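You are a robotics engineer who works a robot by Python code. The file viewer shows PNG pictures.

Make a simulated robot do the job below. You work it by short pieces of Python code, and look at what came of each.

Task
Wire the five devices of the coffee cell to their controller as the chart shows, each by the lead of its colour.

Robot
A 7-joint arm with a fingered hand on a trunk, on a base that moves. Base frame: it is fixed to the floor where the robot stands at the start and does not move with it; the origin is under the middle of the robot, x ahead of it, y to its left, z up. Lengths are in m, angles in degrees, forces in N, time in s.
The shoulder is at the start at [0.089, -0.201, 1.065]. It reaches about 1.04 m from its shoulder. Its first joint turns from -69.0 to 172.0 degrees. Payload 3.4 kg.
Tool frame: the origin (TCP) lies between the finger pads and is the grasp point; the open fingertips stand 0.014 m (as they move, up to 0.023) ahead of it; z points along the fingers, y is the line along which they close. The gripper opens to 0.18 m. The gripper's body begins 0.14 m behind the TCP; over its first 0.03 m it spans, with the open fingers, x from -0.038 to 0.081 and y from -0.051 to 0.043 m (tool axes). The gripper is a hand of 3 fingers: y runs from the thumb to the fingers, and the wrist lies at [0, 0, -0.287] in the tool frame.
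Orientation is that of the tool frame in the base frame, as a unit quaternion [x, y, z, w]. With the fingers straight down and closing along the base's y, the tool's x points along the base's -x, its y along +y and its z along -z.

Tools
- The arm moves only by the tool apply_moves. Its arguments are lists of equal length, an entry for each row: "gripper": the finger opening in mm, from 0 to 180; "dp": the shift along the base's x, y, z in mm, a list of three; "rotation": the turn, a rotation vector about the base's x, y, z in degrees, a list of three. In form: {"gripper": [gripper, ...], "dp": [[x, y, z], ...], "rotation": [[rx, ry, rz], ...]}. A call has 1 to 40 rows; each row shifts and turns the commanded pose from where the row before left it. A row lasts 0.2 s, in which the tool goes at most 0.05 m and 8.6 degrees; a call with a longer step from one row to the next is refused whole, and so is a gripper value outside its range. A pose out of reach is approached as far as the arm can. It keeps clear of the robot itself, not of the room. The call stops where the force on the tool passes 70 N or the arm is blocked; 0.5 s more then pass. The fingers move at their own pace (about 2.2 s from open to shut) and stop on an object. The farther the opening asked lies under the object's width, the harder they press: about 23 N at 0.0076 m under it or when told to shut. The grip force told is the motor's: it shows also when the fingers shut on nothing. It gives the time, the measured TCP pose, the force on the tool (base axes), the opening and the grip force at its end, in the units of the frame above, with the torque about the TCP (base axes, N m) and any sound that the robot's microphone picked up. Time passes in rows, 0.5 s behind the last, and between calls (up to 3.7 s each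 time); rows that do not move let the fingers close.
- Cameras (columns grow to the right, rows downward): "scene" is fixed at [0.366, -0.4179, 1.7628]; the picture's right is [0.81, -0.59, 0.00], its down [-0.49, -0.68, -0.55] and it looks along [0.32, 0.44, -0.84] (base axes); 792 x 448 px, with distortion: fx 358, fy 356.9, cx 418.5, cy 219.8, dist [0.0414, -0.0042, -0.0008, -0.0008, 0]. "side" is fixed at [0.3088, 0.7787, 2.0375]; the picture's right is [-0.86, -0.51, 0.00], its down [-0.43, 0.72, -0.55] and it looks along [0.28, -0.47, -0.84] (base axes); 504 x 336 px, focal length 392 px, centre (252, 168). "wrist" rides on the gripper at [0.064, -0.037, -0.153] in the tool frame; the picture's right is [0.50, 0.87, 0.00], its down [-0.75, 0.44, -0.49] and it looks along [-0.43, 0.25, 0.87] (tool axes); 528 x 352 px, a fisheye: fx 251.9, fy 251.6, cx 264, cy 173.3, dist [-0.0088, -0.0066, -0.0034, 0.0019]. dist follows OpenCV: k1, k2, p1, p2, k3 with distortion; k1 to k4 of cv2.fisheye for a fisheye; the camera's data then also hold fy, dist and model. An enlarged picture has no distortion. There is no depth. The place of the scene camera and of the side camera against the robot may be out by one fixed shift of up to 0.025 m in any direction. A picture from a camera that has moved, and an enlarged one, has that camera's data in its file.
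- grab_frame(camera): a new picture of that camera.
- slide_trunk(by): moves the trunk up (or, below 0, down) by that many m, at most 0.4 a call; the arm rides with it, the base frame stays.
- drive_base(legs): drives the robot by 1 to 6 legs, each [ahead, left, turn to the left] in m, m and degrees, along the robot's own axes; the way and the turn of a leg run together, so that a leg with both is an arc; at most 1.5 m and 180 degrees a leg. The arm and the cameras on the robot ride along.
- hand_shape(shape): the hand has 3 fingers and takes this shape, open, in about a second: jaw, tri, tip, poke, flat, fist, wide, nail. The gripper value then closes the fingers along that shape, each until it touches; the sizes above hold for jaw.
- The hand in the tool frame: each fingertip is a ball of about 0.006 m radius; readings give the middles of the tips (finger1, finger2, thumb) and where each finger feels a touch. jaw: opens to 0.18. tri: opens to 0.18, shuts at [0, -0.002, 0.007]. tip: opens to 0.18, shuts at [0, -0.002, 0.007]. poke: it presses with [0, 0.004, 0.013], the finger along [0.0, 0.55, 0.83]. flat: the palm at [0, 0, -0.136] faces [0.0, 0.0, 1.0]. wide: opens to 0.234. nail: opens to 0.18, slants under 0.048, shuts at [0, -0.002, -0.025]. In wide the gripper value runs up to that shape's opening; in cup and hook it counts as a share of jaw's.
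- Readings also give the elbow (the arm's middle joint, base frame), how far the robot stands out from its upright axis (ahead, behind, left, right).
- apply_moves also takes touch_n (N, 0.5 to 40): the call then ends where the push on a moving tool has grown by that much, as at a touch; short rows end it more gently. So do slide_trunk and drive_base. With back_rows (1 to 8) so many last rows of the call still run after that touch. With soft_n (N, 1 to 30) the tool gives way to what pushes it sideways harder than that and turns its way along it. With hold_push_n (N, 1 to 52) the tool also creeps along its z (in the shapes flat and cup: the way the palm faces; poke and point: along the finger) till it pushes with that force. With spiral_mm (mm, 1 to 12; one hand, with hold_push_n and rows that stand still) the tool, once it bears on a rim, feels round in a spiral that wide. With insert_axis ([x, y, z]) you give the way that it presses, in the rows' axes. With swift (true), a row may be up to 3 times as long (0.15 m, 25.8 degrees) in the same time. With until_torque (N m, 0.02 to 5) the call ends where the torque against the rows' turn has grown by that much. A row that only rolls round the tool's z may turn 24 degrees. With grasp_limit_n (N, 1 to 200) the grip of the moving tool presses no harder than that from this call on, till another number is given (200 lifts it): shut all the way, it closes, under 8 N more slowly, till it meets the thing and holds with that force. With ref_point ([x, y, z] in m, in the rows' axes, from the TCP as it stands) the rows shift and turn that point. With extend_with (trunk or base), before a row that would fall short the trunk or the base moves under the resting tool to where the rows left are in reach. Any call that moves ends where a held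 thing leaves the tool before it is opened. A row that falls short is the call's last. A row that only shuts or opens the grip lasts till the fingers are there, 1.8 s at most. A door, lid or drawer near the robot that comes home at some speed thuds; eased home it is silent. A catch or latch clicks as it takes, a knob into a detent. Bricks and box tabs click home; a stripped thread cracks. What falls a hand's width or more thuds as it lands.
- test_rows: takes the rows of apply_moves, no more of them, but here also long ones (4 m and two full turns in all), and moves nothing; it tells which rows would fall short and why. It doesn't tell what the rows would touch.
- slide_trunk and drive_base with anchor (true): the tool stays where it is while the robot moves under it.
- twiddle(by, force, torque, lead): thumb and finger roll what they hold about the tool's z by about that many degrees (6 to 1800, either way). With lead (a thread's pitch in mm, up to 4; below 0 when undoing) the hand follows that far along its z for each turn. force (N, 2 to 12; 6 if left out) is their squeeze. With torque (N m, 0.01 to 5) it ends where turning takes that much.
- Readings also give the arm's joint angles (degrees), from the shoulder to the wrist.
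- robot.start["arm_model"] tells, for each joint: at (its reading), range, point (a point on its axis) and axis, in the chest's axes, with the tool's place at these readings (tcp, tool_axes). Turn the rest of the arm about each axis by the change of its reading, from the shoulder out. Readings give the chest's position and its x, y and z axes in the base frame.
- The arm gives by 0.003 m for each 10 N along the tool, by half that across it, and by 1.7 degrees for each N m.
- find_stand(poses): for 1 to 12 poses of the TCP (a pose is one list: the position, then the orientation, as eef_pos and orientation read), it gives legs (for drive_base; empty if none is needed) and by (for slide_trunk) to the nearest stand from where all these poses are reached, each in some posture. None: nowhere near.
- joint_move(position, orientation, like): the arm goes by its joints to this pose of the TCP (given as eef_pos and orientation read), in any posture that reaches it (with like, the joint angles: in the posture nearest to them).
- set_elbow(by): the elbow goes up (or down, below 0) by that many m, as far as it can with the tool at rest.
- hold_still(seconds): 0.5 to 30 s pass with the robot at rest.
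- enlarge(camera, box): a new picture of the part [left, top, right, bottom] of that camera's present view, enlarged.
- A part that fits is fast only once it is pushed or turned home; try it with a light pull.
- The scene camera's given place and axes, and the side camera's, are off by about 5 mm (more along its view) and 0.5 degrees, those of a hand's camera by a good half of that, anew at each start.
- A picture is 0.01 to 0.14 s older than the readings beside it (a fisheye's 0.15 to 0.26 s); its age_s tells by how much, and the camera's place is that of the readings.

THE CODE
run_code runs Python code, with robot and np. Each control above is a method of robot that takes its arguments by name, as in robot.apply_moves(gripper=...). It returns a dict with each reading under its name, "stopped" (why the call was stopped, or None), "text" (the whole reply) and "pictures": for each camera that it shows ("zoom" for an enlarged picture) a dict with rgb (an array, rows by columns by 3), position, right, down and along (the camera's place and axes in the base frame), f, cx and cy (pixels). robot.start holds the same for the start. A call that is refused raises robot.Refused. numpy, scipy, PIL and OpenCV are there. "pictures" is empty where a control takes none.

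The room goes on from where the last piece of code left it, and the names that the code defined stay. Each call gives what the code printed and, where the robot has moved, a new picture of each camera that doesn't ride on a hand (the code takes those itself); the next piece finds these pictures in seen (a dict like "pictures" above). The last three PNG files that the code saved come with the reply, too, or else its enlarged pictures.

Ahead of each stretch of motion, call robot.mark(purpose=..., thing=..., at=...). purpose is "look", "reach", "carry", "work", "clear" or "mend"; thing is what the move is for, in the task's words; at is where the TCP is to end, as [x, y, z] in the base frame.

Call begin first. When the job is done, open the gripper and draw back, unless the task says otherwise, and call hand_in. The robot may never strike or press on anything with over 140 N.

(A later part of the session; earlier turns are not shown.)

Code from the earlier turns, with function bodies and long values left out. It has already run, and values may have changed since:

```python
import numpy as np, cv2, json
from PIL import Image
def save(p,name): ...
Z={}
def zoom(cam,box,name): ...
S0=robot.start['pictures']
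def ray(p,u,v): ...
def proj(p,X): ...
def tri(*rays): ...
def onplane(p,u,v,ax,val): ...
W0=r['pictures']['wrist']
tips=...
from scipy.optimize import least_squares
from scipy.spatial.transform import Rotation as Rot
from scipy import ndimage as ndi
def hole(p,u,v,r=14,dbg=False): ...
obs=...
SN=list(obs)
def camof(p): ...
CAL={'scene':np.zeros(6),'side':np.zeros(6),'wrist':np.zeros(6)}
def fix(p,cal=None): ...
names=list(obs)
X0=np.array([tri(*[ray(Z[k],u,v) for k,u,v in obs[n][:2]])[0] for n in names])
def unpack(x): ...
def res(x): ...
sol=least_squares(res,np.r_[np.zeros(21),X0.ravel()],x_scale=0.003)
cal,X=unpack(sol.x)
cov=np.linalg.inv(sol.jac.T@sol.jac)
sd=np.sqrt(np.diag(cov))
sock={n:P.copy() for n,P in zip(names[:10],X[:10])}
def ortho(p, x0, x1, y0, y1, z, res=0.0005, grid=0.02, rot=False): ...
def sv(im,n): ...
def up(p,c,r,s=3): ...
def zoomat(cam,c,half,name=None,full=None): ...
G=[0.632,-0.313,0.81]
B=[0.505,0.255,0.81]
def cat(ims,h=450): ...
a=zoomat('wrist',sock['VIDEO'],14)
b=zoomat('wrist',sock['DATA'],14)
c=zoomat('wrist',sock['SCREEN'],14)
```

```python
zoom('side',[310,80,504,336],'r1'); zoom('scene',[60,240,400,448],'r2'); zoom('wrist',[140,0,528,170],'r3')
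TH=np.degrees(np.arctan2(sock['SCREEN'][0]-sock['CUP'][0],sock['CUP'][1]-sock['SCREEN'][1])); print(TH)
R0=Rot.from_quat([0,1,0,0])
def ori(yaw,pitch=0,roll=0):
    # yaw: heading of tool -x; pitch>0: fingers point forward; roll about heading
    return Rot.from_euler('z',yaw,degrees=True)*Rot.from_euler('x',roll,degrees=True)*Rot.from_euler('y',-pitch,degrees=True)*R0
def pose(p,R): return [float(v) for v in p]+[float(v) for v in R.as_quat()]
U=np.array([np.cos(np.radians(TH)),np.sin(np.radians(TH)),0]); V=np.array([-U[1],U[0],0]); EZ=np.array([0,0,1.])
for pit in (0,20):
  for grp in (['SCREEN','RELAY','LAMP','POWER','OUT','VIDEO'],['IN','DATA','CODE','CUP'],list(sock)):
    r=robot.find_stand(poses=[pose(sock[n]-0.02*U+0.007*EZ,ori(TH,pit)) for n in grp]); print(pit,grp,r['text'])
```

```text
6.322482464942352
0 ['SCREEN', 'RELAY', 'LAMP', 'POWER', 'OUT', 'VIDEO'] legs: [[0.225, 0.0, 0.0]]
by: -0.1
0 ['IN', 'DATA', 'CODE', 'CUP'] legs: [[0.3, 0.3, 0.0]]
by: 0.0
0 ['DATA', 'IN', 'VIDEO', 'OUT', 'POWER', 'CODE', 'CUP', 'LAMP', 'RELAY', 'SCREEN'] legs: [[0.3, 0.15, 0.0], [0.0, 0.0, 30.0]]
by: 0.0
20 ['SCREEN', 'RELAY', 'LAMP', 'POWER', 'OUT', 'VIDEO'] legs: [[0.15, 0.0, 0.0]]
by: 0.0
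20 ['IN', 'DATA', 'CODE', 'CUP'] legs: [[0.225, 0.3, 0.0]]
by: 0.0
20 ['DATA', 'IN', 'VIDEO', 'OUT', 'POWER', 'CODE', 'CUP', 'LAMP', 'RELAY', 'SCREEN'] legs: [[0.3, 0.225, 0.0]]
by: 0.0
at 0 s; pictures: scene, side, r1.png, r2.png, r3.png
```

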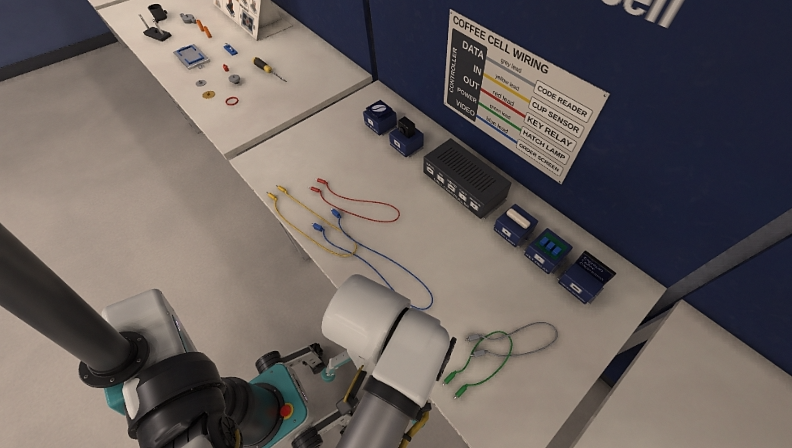

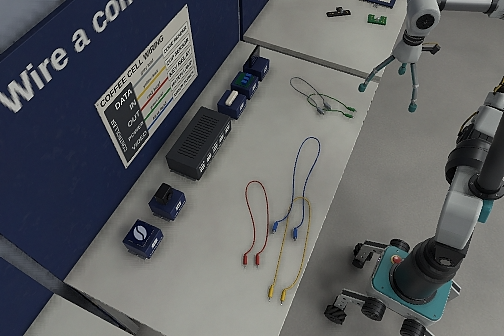

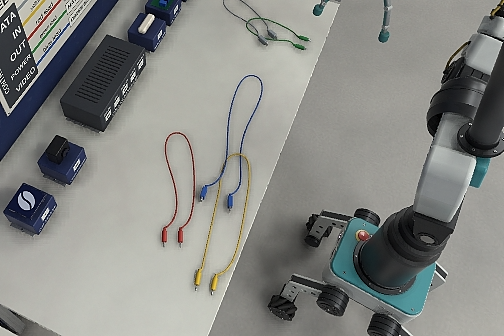

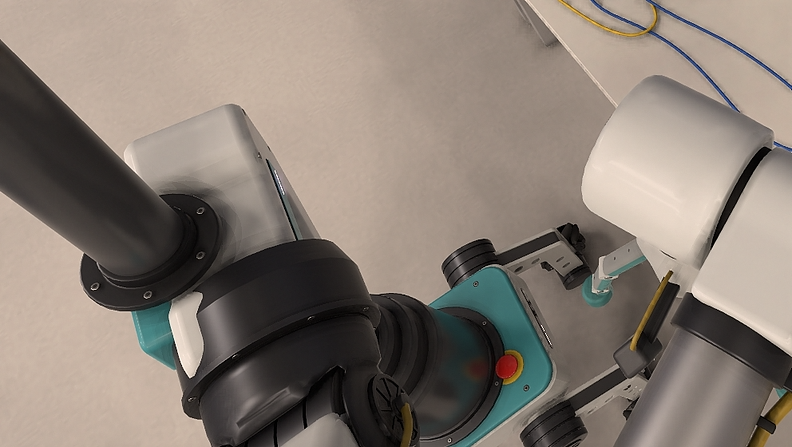

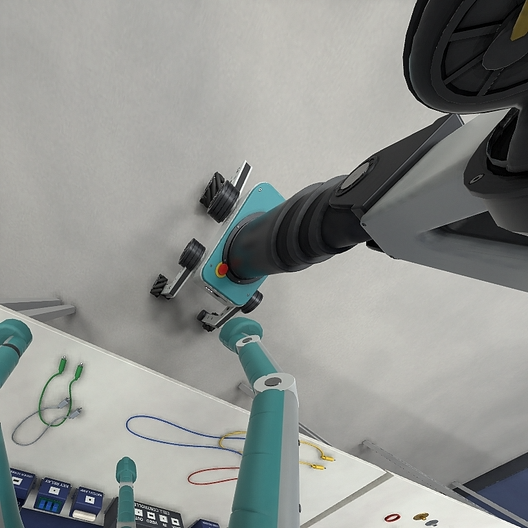

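```python
print('leg feet',onplane(fix(W0),200,58,2,0.0),onplane(fix(Z['r2']),527,43,2,0.0),onplane(fix(Z['r3']),72,308,2,0),onplane(fix(Z['r3']),240,385,2,0),onplane(fix(Z['r3']),365,443,2,0))
print('wheels',onplane(fix(Z['r3']),157,288,2,0.05),onplane(fix(Z['r3']),204,320,2,0.05))
AM=robot.start['arm_model']; q0=np.array(AM['at']); PT=np.array(AM['point']); AX=np.array(AM['axis']); AX/=np.linalg.norm(AX,axis=1)[:,None]; RNG=np.array(AM['range'])
def orth(M):
    u,s,vt=np.linalg.svd(M); return u@vt
TA=orth(np.array(AM['tool_axes']).T); TP=np.array(AM['tcp'])
CH=orth(np.array(robot.start['chest axes']).T); CP=np.array(robot.start['chest position'])
def fk(q,ch=None):
    Rm=np.eye(3); t=np.zeros(3); J=np.zeros((6,7)); pts=[]; axs=[]
    for i in range(7):
        pts.append(Rm@PT[i]+t); axs.append(Rm@AX[i])
        Ri=Rot.from_rotvec(AX[i]*np.radians(q[i]-q0[i])).as_matrix()
        t=Rm@(PT[i]-Ri@PT[i])+t; Rm=Rm@Ri
    C,cp=ch if ch else (CH,CP)
    p=C@(Rm@TP+t)+cp; Rt=C@Rm@TA; pts=np.array(pts)@C.T+cp; axs=np.array(axs)@C.T
    J[:3]=np.cross(axs,p-pts).T; J[3:]=axs.T
    return p,Rt,J,pts
print(fk(q0)[:2],fk(q0)[3])
def chest(x,y,h,dz=0):
    Rz=Rot.from_euler('z',h,degrees=True).as_matrix(); return Rz@CH,Rz@(CP-[0.003,0.0037,0])+[x,y,dz]
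def ik(p,R,ch,q=None,it=60):
    q=np.array(q0 if q is None else q,float); Rm=R.as_matrix(); mid=RNG.mean(1); hw=(RNG[:,1]-RNG[:,0])/2
    for k in range(it):
        pp,Rt,J,pts=fk(q,ch); e=np.r_[p-pp,0.3*Rot.from_matrix(Rm@Rt.T).as_rotvec()]; J=J.copy(); J[3:]*=0.3
        Jp=J.T@np.linalg.inv(J@J.T+1e-4*np.eye(6)); g=-((q-mid)/hw)**5*0.15*(k<it-10)
        dq=Jp@e+(np.eye(7)-Jp@J)@g; m=np.abs(dq).max(); dq*=min(1,0.25/max(m,1e-9))
        q=np.clip(q+np.degrees(dq),RNG[:,0],RNG[:,1])
    pp,Rt,J,pts=fk(q,ch); err=np.linalg.norm(np.r_[p-pp,0.3*Rot.from_matrix(Rm@Rt.T).as_rotvec()])
    return q,err,np.minimum(q-RNG[:,0],RNG[:,1]-q).min(),pts[3]
T={n:(sock[n]-0.02*U+0.007*EZ,ori(TH,0)) for n in ['SCREEN','LAMP','VIDEO','CUP']}
T.update({'gA':([0.527,-0.333,0.815],ori(186)),'grey1':([0.64,-0.292,0.815],ori(158)),'red':([0.567,0.407,0.815],ori(121)),'yel':([0.407,0.445,0.815],ori(105)),'blue':([0.47,0.25,0.815],ori(115))})
for st in [(0.2,0.15,40),(0.22,0.1,25),(0.22,0.05,30),(0.2,0.1,50)]:
    print(st)
    for n,(p,R) in T.items():
        q,err,mg,el=ik(np.array(p),R,chest(*st)); print('  ',n,q.round(0),round(err,4),round(mg),el.round(2))
```

```text
leg feet [ 0.5423 -0.5536  0.    ] [0.3614 0.6961 0.    ] [ 0.5492 -0.5555  0.    ] [0.4136 0.6704 0.    ] [0.2707 2.0099 0.    ]
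wheels [ 0.224  -0.1863  0.05  ] [0.2195 0.139  0.05  ]
(array([ 0.4004, -0.27  ,  1.0781]), array([[-1.    ,  0.0019,  0.0023],
       [ 0.0019,  1.    , -0.0037],
       [-0.0023, -0.0037, -1.    ]])) [[ 0.0885 -0.1253  1.0657]
 [ 0.0885 -0.2002  1.0658]
 [ 0.0834 -0.2824  1.1466]
 [ 0.1019 -0.4678  1.3437]
 [ 0.2133 -0.4361  1.3671]
 [ 0.3998 -0.269   1.3653]
 [ 0.3999 -0.2692  1.3103]]
(0.2, 0.15, 40)
   SCREEN [ 54. 114. -69.  53. -59.  82.  64.] 0.0 33 [ 0.57 -0.28  1.17]
   LAMP [ 43. 119. -51.  90. -64.  74. 100.] 0.0 28 [ 0.57 -0.26  1.22]
   VIDEO [  4. 123.  -9. 101. -59.  67. 128.] 0.0 24 [ 0.66 -0.16  1.26]
   CUP [-57. 147.  62.  64. -65.  82. 157.] 0.0844 0 [0.76 0.11 1.17]
   gA [113.  50.  79. 135.  83.  88. 118.] 0.0 9 [ 0.77 -0.05  1.11]
   grey1 [ 90. 147. -87. 111. -80.  83. -70.] 0.051 0 [ 0.32 -0.32  1.14]
   red [-50. 147.  64. 115. -73.  71.  85.] 0.015 0 [0.75 0.1  1.21]
   yel [-59. 147.  79. 119. -77.  75. 129.] 0.1636 0 [0.76 0.12 1.17]
   blue [-37. 144.  59. 144. -75.  62. 113.] 0.0202 0 [0.73 0.06 1.26]
(0.22, 0.1, 25)
   SCREEN [ 14. 110. -23.  67. -62.  79.  78.] 0.0 36 [ 0.56 -0.37  1.19]
   LAMP [ -4. 120.  -1.  92. -61.  71. 111.] 0.0 27 [ 0.6  -0.31  1.24]
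   VIDEO [-30. 136.  30.  94. -57.  68. 136.] 0.0 11 [ 0.69 -0.19  1.26]
   CUP [-63. 147.  72.  60. -69.  83. 161.] 0.3368 0 [ 0.76 -0.08  1.14]
   gA [-61.  29.  97. 128. -92. 110. -95.] 0.0 5 [ 0.19 -0.37  0.98]
   grey1 [-54.  50.  88. 122. -94. 111. -51.] 0.0 4 [ 0.33 -0.42  0.98]
   red [-62. 147.  79. 103. -78.  79.  85.] 0.2053 0 [ 0.76 -0.07  1.15]
   yel [-56. 147.  80. 113. -76.  71. 125.] 0.3322 0 [ 0.75 -0.08  1.18]
   blue [-56. 147.  79. 132. -78.  74. 111.] 0.109 0 [ 0.75 -0.08  1.18]
(0.22, 0.05, 30)
   SCREEN [ 29. 113. -38.  74. -63.  78.  84.] 0.0 34 [ 0.57 -0.4   1.2 ]
   LAMP [  1. 120.  -6.  96. -61.  70. 116.] 0.0 27 [ 0.62 -0.34  1.24]
   VIDEO [-29. 137.  28.  95. -57.  67. 139.] 0.0 10 [ 0.71 -0.2   1.26]
   CUP [-63. 147.  71.  54. -68.  83. 161.] 0.3485 0 [ 0.78 -0.08  1.14]
   gA [-61.  23.  98. 135. -90. 110. -89.] 0.0 5 [ 0.2  -0.4   0.98]
   grey1 [-55.  46.  90. 128. -93. 111. -44.] 0.0 4 [ 0.35 -0.46  0.98]
   red [-63. 147.  79.  98. -77.  79.  85.] 0.2156 0 [ 0.77 -0.08  1.14]
   yel [-59. 147.  80. 107. -76.  73. 125.] 0.3436 0 [ 0.77 -0.08  1.16]
   blue [-57. 147.  79. 127. -78.  75. 112.] 0.1195 0 [ 0.77 -0.08  1.17]
(0.2, 0.1, 50)
   SCREEN [ 68. 125. -84.  59. -61.  81.  67.] 0.0 22 [ 0.57 -0.3   1.18]
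   LAMP [ 57. 126. -66.  94. -65.  74. 103.] 0.0 21 [ 0.58 -0.28  1.22]
   VIDEO [ 18. 124. -26. 103. -59.  66. 131.] 0.0 23 [ 0.67 -0.17  1.27]
   CUP [-51. 147.  50.  63. -58.  78. 156.] 0.0319 0 [0.76 0.15 1.19]
   gA [116.  60.  75. 139.  83.  88. 115.] 0.0 5 [ 0.78 -0.07  1.11]
   grey1 [107. 147. -83. 118. -89.  99. -66.] 0.153 0 [ 0.4  -0.35  1.05]
   red [-44. 145.  55. 114. -70.  67.  86.] 0.0 2 [0.75 0.13 1.23]
   yel [-60. 147.  78. 115. -78.  77. 129.] 0.1214 0 [0.76 0.17 1.16]
   blue [-35. 141.  55. 144. -75.  62. 117.] 0.0053 0 [0.74 0.08 1.26]
at 0 s; pictures: none, as the robot has not moved
```

```python
zoom('wrist',[60,20,240,120],'r1'); zoom('wrist',[370,110,500,230],'r2'); zoom('scene',[250,215,340,285],'r3')
T={n:(sock[n]-0.02*U+0.007*EZ,ori(TH,0)) for n in sock}
T.update({'gA':([0.527,-0.333,0.815],ori(186)),'gB':([0.53,-0.372,0.815],ori(186)),'grey1':([0.64,-0.292,0.815],ori(158)),'red':([0.567,0.407,0.815],ori(121)),'yel':([0.407,0.445,0.815],ori(105)),'blue':([0.47,0.25,0.815],ori(115))})
def seed(n):
    q=np.array([10,120,0,90,-50,75,116.]); 
    y={'gA':186,'gB':186,'grey1':158,'red':121,'yel':105,'blue':115}.get(n,6); q[6]-=y*0.8; return q
import time; t0=time.time()
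print('      ',' '.join('%5s'%n[:5] for n in T))
for st in [(0.1,0.0,0),(0.15,0.0,10),(0.18,0.0,6),(0.2,0.05,6),(0.18,0.08,15),(0.2,0.22,45),(0.18,0.25,45),(0.2,0.2,55),(0.18,0.3,35),(0.16,0.3,50),(0.18,0.25,60)]:
    o=[]
    for n,(p,R) in T.items():
        q,err,mg,el=ik(np.array(p),R,chest(*st),seed(n),40); o.append('%5d'%mg if err<0.002 else '    -')
    print(st,' '.join(o))
print(time.time()-t0)
```

```text
DATA    IN VIDEO   OUT POWER  CODE   CUP  LAMP RELAY SCREE    gA    gB grey1   red   yel  blue
(0.1, 0.0, 0)     -     -     -     -     -     -     -     -     -     -    23    26    17     -     -     -
(0.15, 0.0, 10)     -     -     -     -     -     -     -     0     6    10    11    15    26     -     -     -
(0.18, 0.0, 6)     -     -     -     -     -     -     -     -     5     9     8    12    23     -     -     -
(0.2, 0.05, 6)     -     -     -     -     -     -     -     3     9    13    10    15    23     -     -     -
(0.18, 0.08, 15)     -     -     -     1     4     -     -    13    19    22    13    12    25     -     -     -
(0.2, 0.22, 45)    23    25    25    24    23    12     0    21    23    28     -     -     -     8     -     -
(0.18, 0.25, 45)    25    26    26    25    24    14     3    23    28    12     -     -     -    12     -     -
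(0.2, 0.2, 55)    22    21    19    16    14    16     6    12    15    25     -     -     -    11     -     -
(0.18, 0.3, 35)    24    27    28    30    30    11     -    31    32     -     -     -     5    10     -     -
(0.16, 0.3, 50)    25    23    22    21    20    21    11    22    28     -     -     -     -     5     -     -
(0.18, 0.25, 60)    18    15    13    11    10    20    13    10    17     -     -     -     -     3     -     -
3.220024347305298
at 0 s; pictures: r1.png, r2.png, r3.png
```

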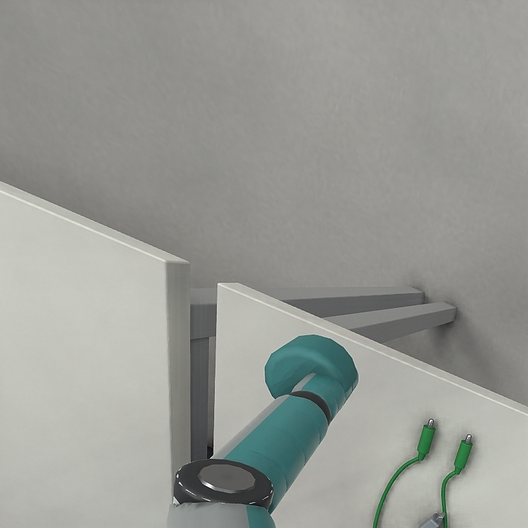

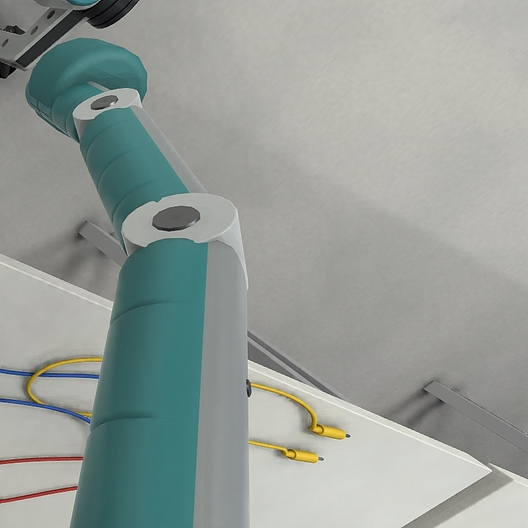

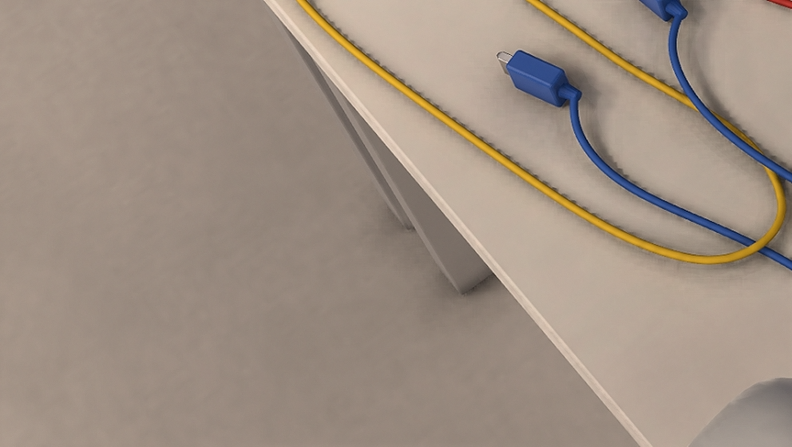

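```python
print('leg',onplane(fix(Z['r3']),463,293,2,0),onplane(fix(Z['r3']),407,230,2,0),onplane(fix(Z['r2']),85,225,2,0))
print('      ',' '.join('%5s'%n[:5] for n in T))
for st in [(0.2,0.1,15),(0.2,0.12,15),(0.2,0.15,15),(0.2,0.12,20),(0.22,0.15,10),(0.2,0.18,15),(0.22,0.2,10),(0.22,0.25,6)]:
    o=[]
    for n,(p,R) in T.items():
        q,err,mg,el=ik(np.array(p),R,chest(*st),seed(n),40); o.append('%5d'%mg if err<0.002 else '    -')
    print(st,' '.join(o))
sv(cat([cv2.resize(Z[k]['rgb'],None,fx=1,fy=1) for k in ['G1']],900),'t1.png'); sv(cat([Z['G2']['rgb']],672),'t2.png'); sv(cat([Z['G3']['rgb']],1056),'t3.png')
```

```text
leg [0.3994 0.6574 0.    ] [0.3877 0.7414 0.    ] [0.408  0.6665 0.    ]
        DATA    IN VIDEO   OUT POWER  CODE   CUP  LAMP RELAY SCREE    gA    gB grey1   red   yel  blue
(0.2, 0.1, 15)     -     -     0     3     7     -     -    16    21    25    10     9    24     -     -     -
(0.2, 0.12, 15)     -     -     1     5     9     -     -    17    22    25     9     9    25     -     -     -
(0.2, 0.15, 15)     -     0     4     7    11     -     -    19    24    26     8     9    24     -     -     -
(0.2, 0.12, 20)     -     2     6    10    13     -     -    22    27    31     2     2    19     -     -     -
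(0.22, 0.15, 10)     -     -     0     4     7     -     -    15    20    22    12    12    27     -     -     -
(0.2, 0.18, 15)     -     2     6    10    13     -     -    21    25    26     8     9    23     -     -     -
(0.22, 0.2, 10)     -     0     4     8    11     -     -    18    22    23    12    13    26     -     -     -
(0.22, 0.25, 6)     -     0     4     7    10     -     -    16    19    16    17    19    29     -     -     -
at 0 s; pictures: t1.png, t2.png, t3.png
```

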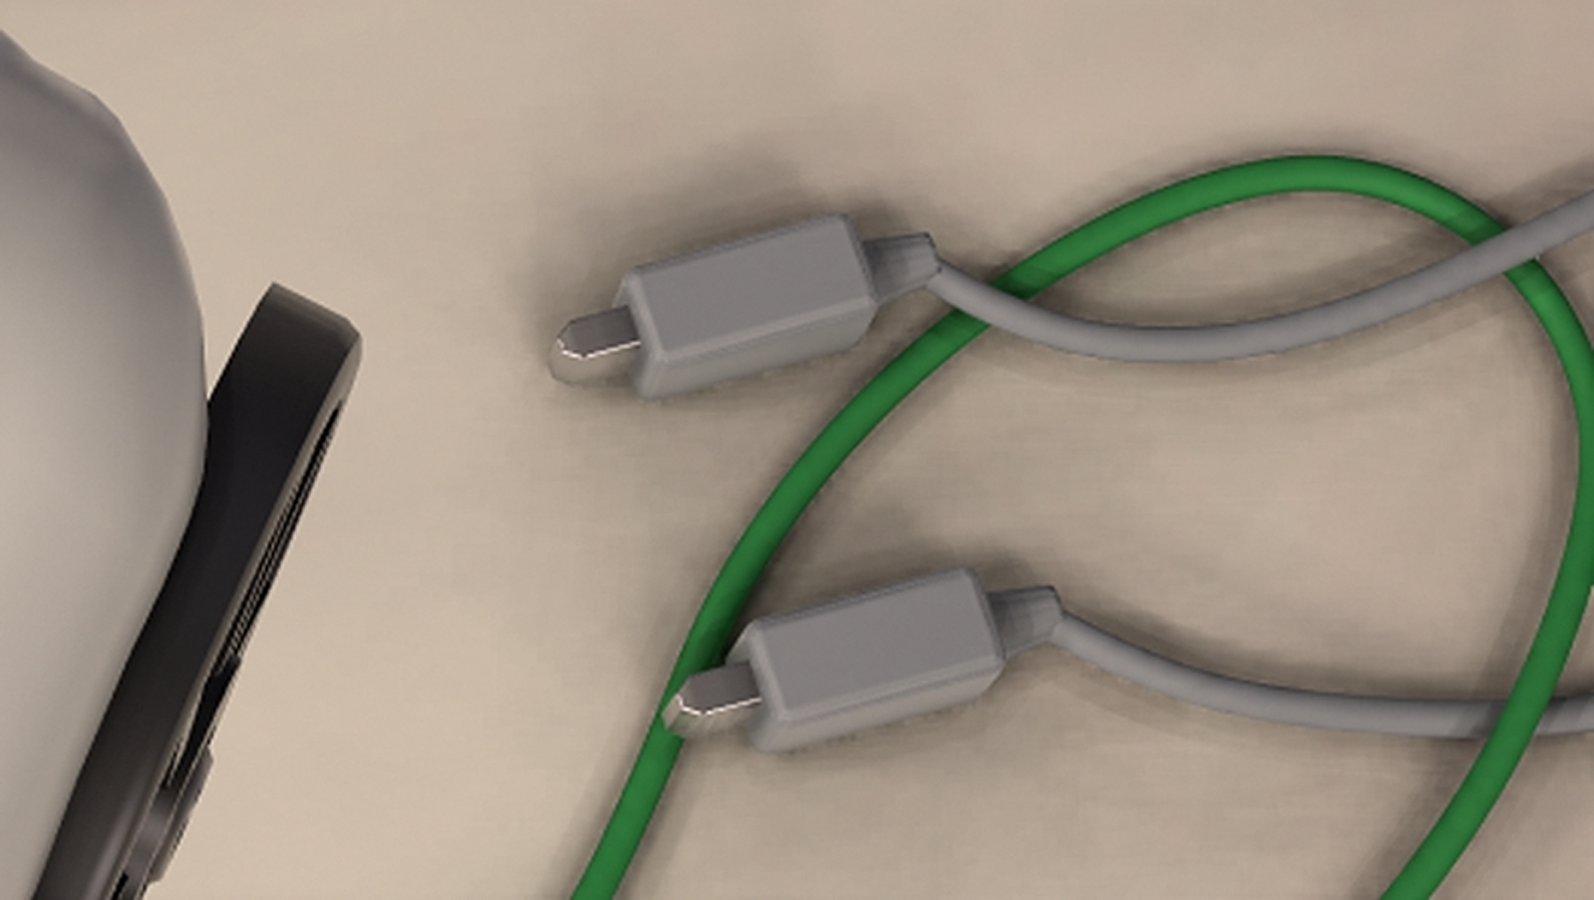

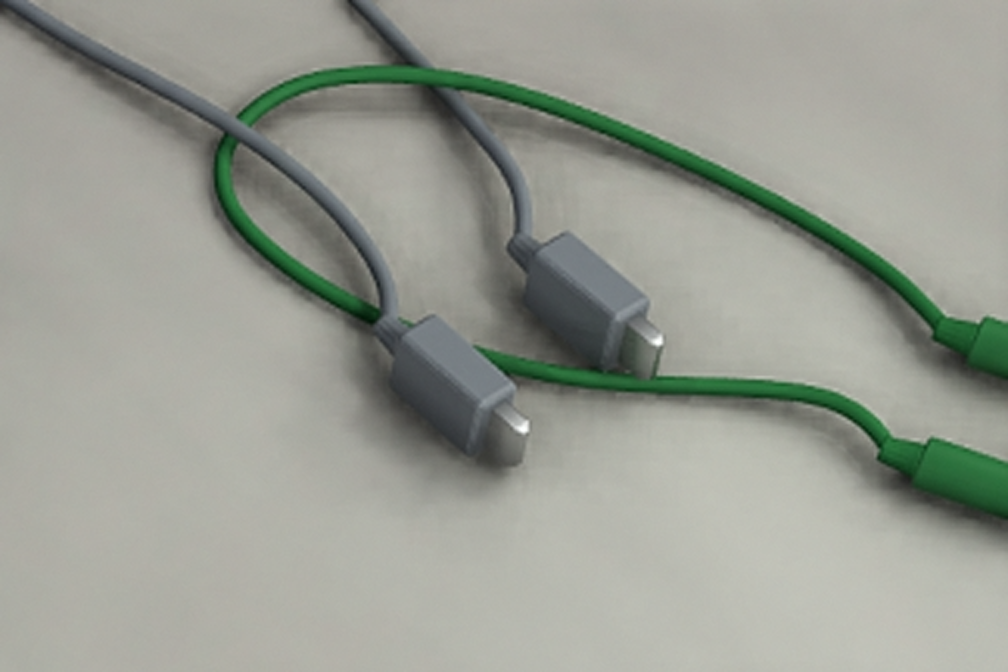

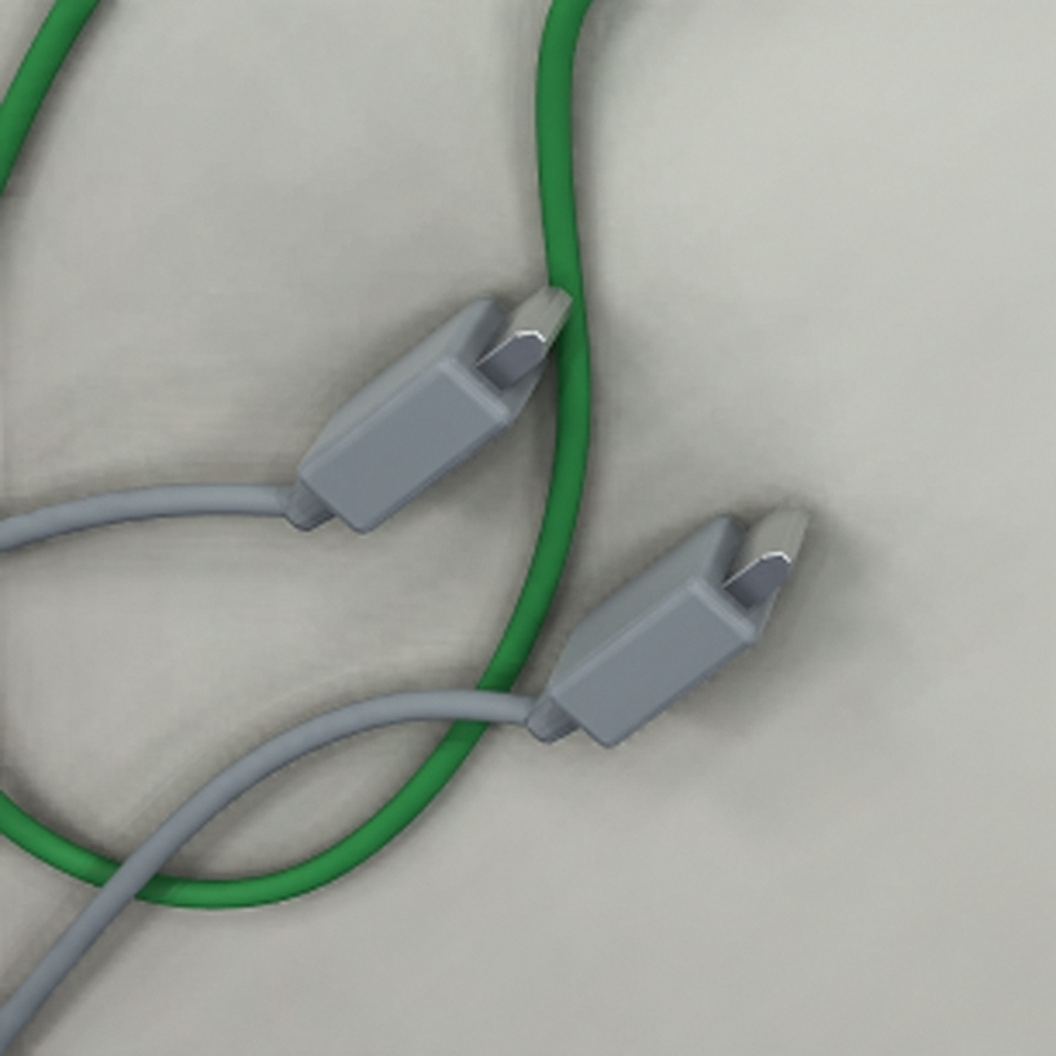

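```python
def rr(k,u,v,s): return ray(fix(Z[k]),(u+.5)/s-.5,(v+.5)/s-.5)
s1=900/447
c={}
c['F+']=tri(rr('G1',626,275,s1),rr('G2',480,405,2),rr('G3',757,640,2))
c['F-']=tri(rr('G1',660,360,s1),rr('G2',515,385,2),rr('G3',695,577,2))
c['R-']=tri(rr('G1',877,299,s1),rr('G2',432,315,2),rr('G3',548,691,2))
c['R+']=tri(rr('G1',847,213,s1),rr('G2',398,338,2),rr('G3',610,748,2))
c['bot']=tri(rr('G1',648,400,s1),rr('G3',728,515,2))
c['tiptop']=tri(rr('G1',560,343,s1),rr('G2',526,427,2),rr('G3',788,555,2))
c['tipbot']=tri(rr('G1',552,372,s1),rr('G2',520,462,2),rr('G3',806,512,2))
for k,v in c.items(): print(k,v[0],np.round(v[1],4))
P=lambda k:c[k][0]
ax=(P('F+')+P('F-')-P('R+')-P('R-'))/2; print(np.linalg.norm(ax),np.degrees(np.arctan2(ax[1],ax[0])),np.linalg.norm(P('F+')-P('F-')),(P('F+')+P('F-')+P('R+')+P('R-'))/4)
for n,(a,b) in {'gA':(None,None)}.items(): pass
a=zoomat('wrist',[0.53,-0.353,0.809],22,'t1'); b=zoomat('scene',[0.53,-0.353,0.809],20,'t2')
```

```text
F+ [ 0.6278 -0.2857  0.8201] [0.0007 0.0007 0.0003]
F- [ 0.6242 -0.2955  0.8192] [0.0001 0.0005 0.0005]
R- [ 0.6488 -0.3049  0.8191] [0.0002 0.0005 0.0003]
R+ [ 0.6526 -0.2952  0.819 ] [0.0003 0.0001 0.0003]
bot [ 0.625  -0.2952  0.8017] [0.0006 0.0006]
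tiptop [ 0.617  -0.287   0.8176] [0.0001 0.0009 0.0007]
tipbot [ 0.6169 -0.2871  0.8066] [0.0004 0.0004 0.0006]
0.026429542613587317 159.0713740663051 0.010483646979519392 [ 0.6383 -0.2953  0.8193]
at 0 s; pictures: t1.png, t2.png
```

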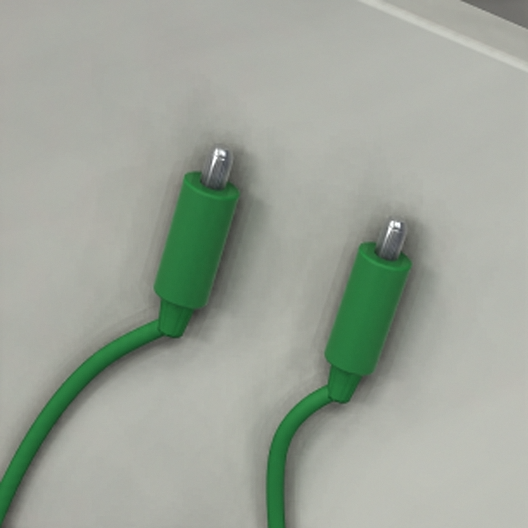

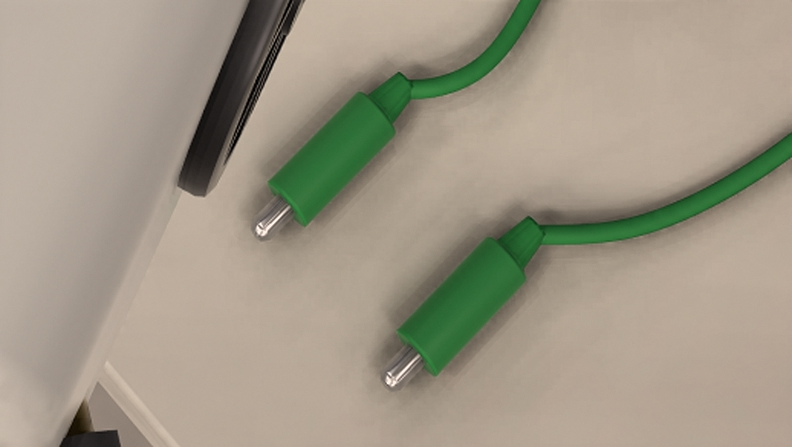

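```python
from scipy.interpolate import PchipInterpolator
ST=dict(robot.start); GR=[180.]
KEYS=['clock','eef_pos','ft_force','moment','opening','grasp_force','fingertips','joint angles']
def upd(r,show=True):
    ST.update({k:v for k,v in r.items() if k!='pictures'})
    if show:
        print('stopped:',r.get('stopped'),'| ypr',ypr().round(1))
        print('\n'.join(l for l in r['text'].split('\n') if not l.startswith(('chest','stands','elbow','shape','orientation'))))
    return r
def cur(): return np.array(ST['eef_pos'],float),Rot.from_quat(ST['orientation'])
def ypr(R=None):
    R=cur()[1] if R is None else R
    a=(R*R0.inv()).as_euler('ZXY',degrees=True); return np.array([a[0],-a[2],a[1]])
def plan(wps,vmax=0.04,wmax=8.0,ease=True,nmin=1):
    # wps: list of (pos,[yaw,pitch,roll],grip); yaw is absolute and not wrapped
    p0,R_=cur(); a0=ypr(); a0[0]+=360*np.round((YAW[0]-a0[0])/360)
    K=[np.r_[p0,a0,GR[0]]]
    for p,a,g in wps: K.append(np.r_[K[-1][:3] if p is None else p,K[-1][3:6] if a is None else a,K[-1][6] if g is None else g])
    K=np.array(K,float); d=np.diff(K,axis=0)
    seg=np.maximum.reduce([np.linalg.norm(d[:,:3],axis=1)/vmax,np.linalg.norm(d[:,3:6],axis=1)/wmax,np.abs(d[:,6])/16,np.full(len(d),1e-3)])
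    s=np.r_[0,np.cumsum(seg)]; f=PchipInterpolator(s,K) if len(K)>2 else (lambda t:K[0]+np.outer(t/s[-1],d[0]))
    ss=np.linspace(0,s[-1],600); Q=f(ss); dq=np.diff(Q,axis=0)
    c=np.r_[0,np.cumsum(np.maximum.reduce([np.linalg.norm(dq[:,:3],axis=1)/vmax,np.linalg.norm(dq[:,3:6],axis=1)/wmax,np.abs(dq[:,6])/16,np.full(len(dq),1e-9)]))]
    n=max(nmin,int(np.ceil(c[-1]+(1.3 if ease and c[-1]>2 else 0))))
    w=np.ones(n)
    if ease and n>=4: w[0]=0.5; w[-1]=0.35; w[-2]=0.85
    Q=f(np.interp(np.r_[0,np.cumsum(w)]/w.sum()*c[-1],c,ss))
    Rs=[R_]+[ori(*q[3:6]) for q in Q[1:]]
    rows=dict(gripper=[float(np.clip(g,0,180)) for g in Q[1:,6]],dp=(np.diff(Q[:,:3],axis=0)*1000).tolist(),rotation=[(Rs[i+1]*Rs[i].inv()).as_rotvec(degrees=True).tolist() for i in range(n)])
    return rows,Q[-1]
YAW=[0.]
def go(wps,vmax=0.04,wmax=8.0,ease=True,still=0,show=True,test=False,nmin=1,**kw):
    rows,end=plan(wps,vmax,wmax,ease,nmin)
    for i in range(still): rows['gripper'].append(rows['gripper'][-1]); rows['dp'].append([0,0,0]); rows['rotation'].append([0,0,0])
    if test: print(len(rows['dp']),robot.test_rows(**rows)['text']); return
    r=robot.apply_moves(**rows,**kw); GR[0]=rows['gripper'][-1]; YAW[0]=end[3]; return upd(r,show)
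def tipsW():
    p,R=cur(); return p+R.apply(np.array(ST['fingertips']))
def hd(a): return np.array([np.cos(np.radians(a)),np.sin(np.radians(a)),0])
g1=np.array([0.6383,-0.2953,0.81])
tgt=g1+0.004*hd(159+90)+0.002*hd(159+180); tgt[2]=0.865
wp=[(tgt+[-0.03,0,0.06],[140,0,0],40),(tgt,[159,0,0],30)]
go(wp,test=True)
robot.mark(purpose='reach',thing='grey lead plug',at=[float(tgt[0]),float(tgt[1]),0.82])
r=go(wp,still=1)
W=robot.grab_frame(camera='wrist')['pictures']['wrist']; save(W,'w.png')
zoomat('wrist',g1+[0,0,0.02],60,'t1'); zoomat('side',tgt+[0,0,0.03],42,'t2')
```

```text
22 every row is in reach
fingertips at the last pose, as now bent (base frame): [[0.698, -0.373, 0.859], [0.543, -0.313, 0.86], [0.672, -0.209, 0.86]]
stopped: None | ypr [158.9   0.5   0.1]
clock: 5.9
eef_pos: [0.6377, -0.299, 0.8662]
ft_force: [0.3, 0.5, 0.5]
moment: [-0.01, 0.02, 0.0]
opening: 0.0285
grasp_force: 0.1
fingertips: [[0.0189, 0.01, 0.008], [-0.0189, 0.0099, 0.0078], [0.0002, -0.0207, 0.0086]]
joint angles: [-37.9, 134.0, 42.3, 82.7, -61.7, 77.6, -46.4]
joints allow a turn about the tool's z of: [230.0, -130.0]
trunk travel left (down, up): [-0.175, 0.367]
robot x, y, heading: [0.003, 0.0037, -0.1]
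at 6 s; pictures: scene, side, w.png, t1.png, t2.png
```

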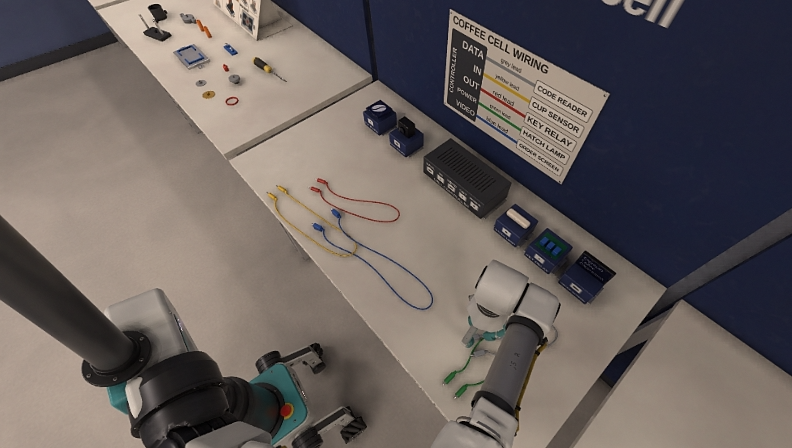

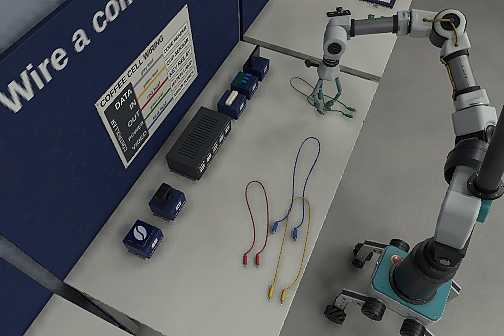

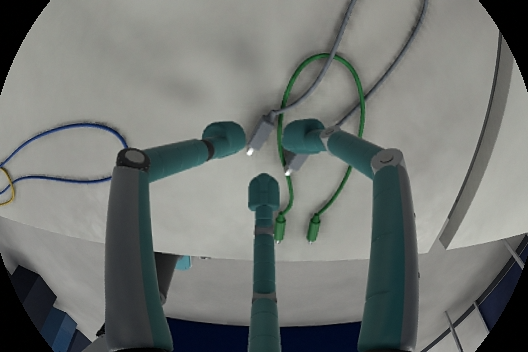

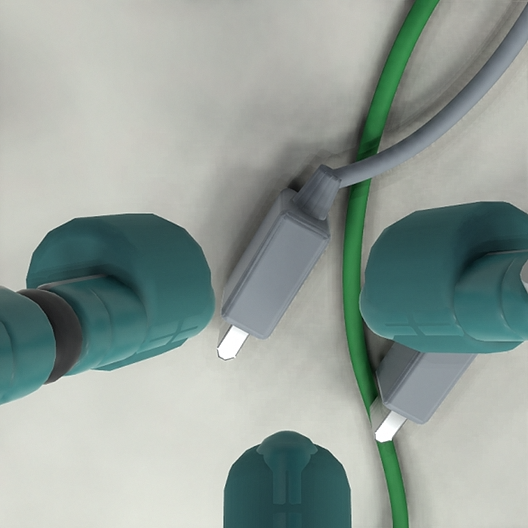

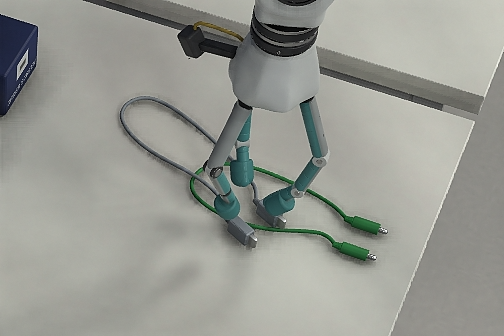

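```python
def mark_tips(q,extra=()):
    im=q['rgb'].copy(); f=fix(q)
    for P in list(tipsW()):
        u,v=proj(f,P)[0]; rad=0.006*q['f']/((P-f['position'])@f['along']); cv2.circle(im,(int(round(u)),int(round(v))),int(round(rad)),(255,0,0),1)
    for P in extra:
        u,v=proj(f,P)[0]; cv2.drawMarker(im,(int(round(u)),int(round(v))),(255,255,0),cv2.MARKER_CROSS,9,1)
    return im
p,R=cur()
q=zoomat('wrist',p,75); Z['H1']=q; sv(cv2.resize(mark_tips(q,[c[k][0] for k in c] if isinstance(c,dict) else []),None,fx=2,fy=2,interpolation=cv2.INTER_CUBIC),'t1.png')
q=zoomat('side',p+[0,0,0.03],28); Z['H2']=q; sv(cv2.resize(mark_tips(q),None,fx=3,fy=3,interpolation=cv2.INTER_CUBIC),'t2.png')
q=zoomat('scene',p+[0,0,0.03],28); sv(cv2.resize(mark_tips(q),None,fx=1.5,fy=1.5,interpolation=cv2.INTER_CUBIC),'t3.png')
```

```text
at 6 s; pictures: t1.png, t2.png, t3.png
```

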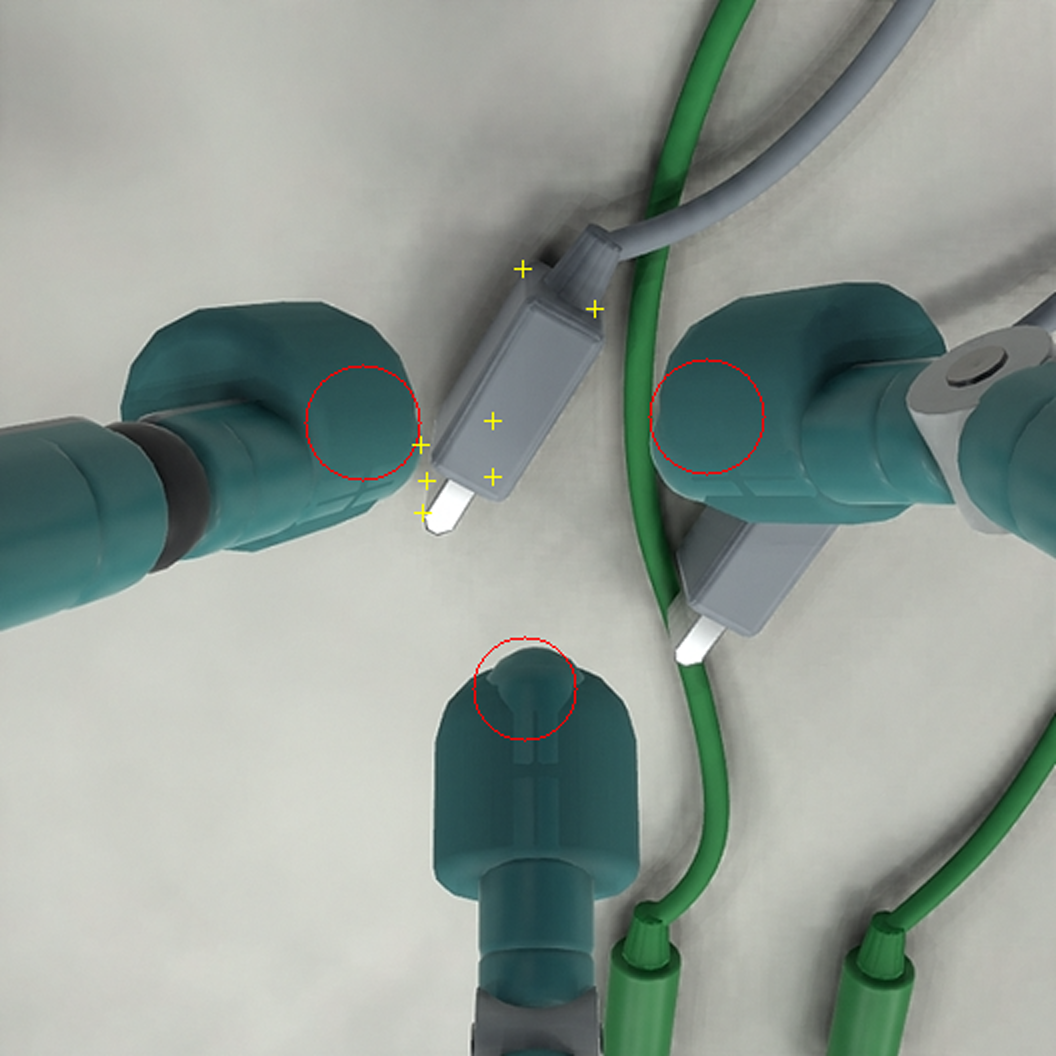

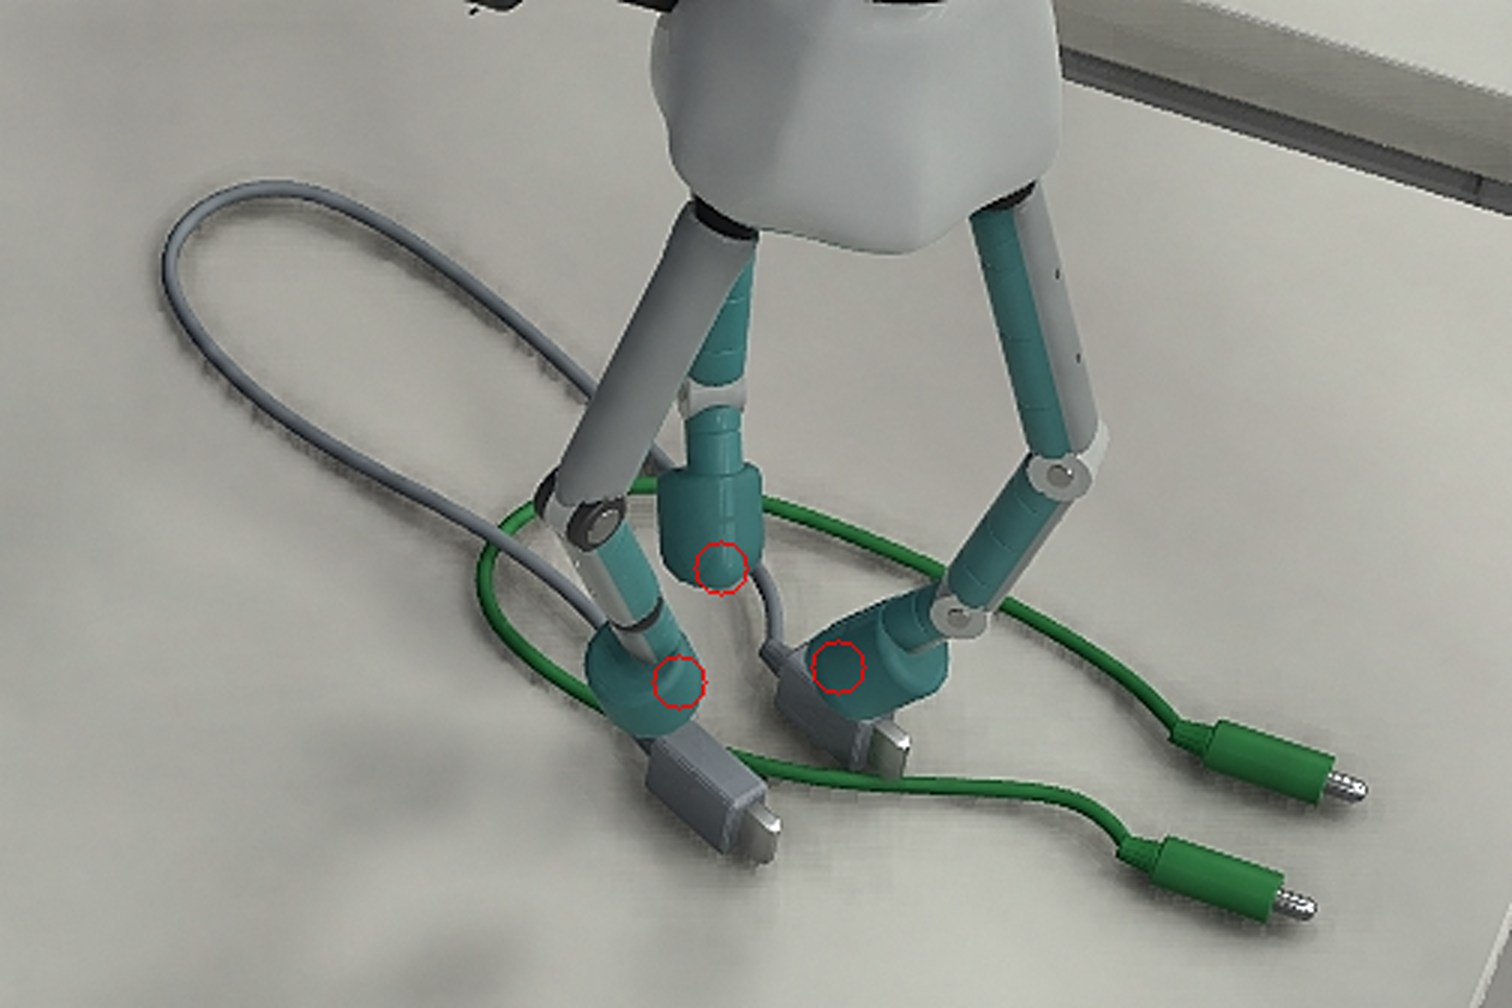

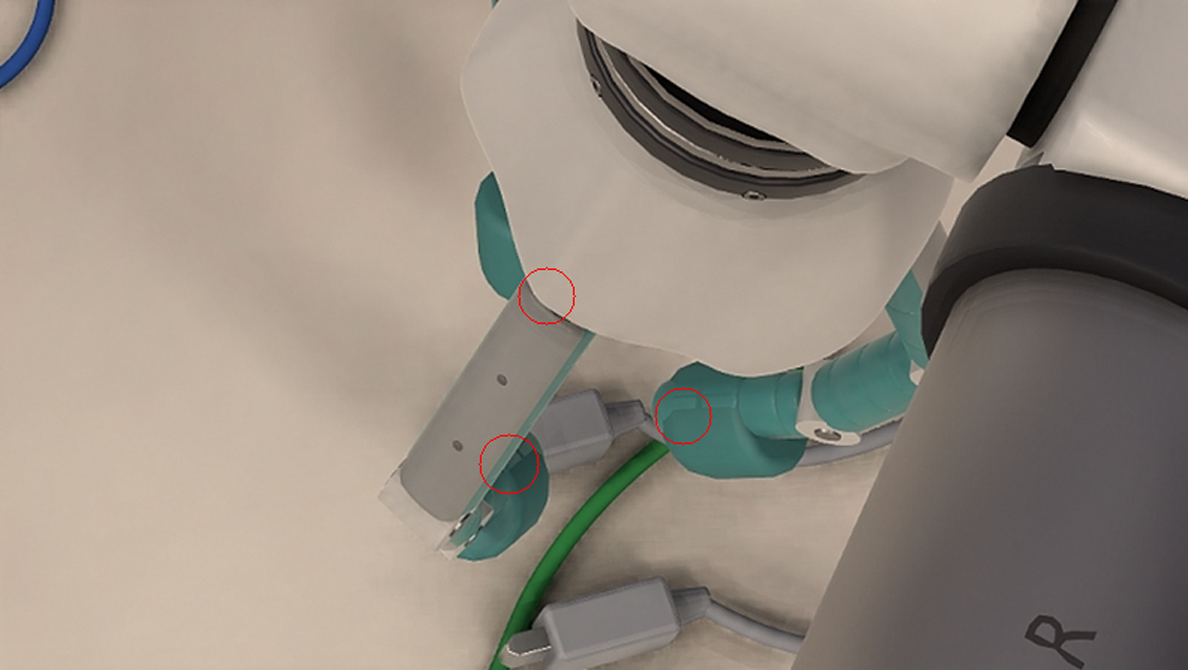

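```python
Z['H3']=zoomat('wrist',[0.633,-0.315,0.815],42); sv(cv2.resize(Z['H3']['rgb'],None,fx=2,fy=2,interpolation=cv2.INTER_CUBIC),'t1.png')
Z['H4']=zoomat('wrist',[0.52,-0.353,0.809],42); sv(cv2.resize(Z['H4']['rgb'],None,fx=2,fy=2,interpolation=cv2.INTER_CUBIC),'t2.png')
TIPS1=tipsW()
```

```text
at 6 s; pictures: t1.png, t2.png
```

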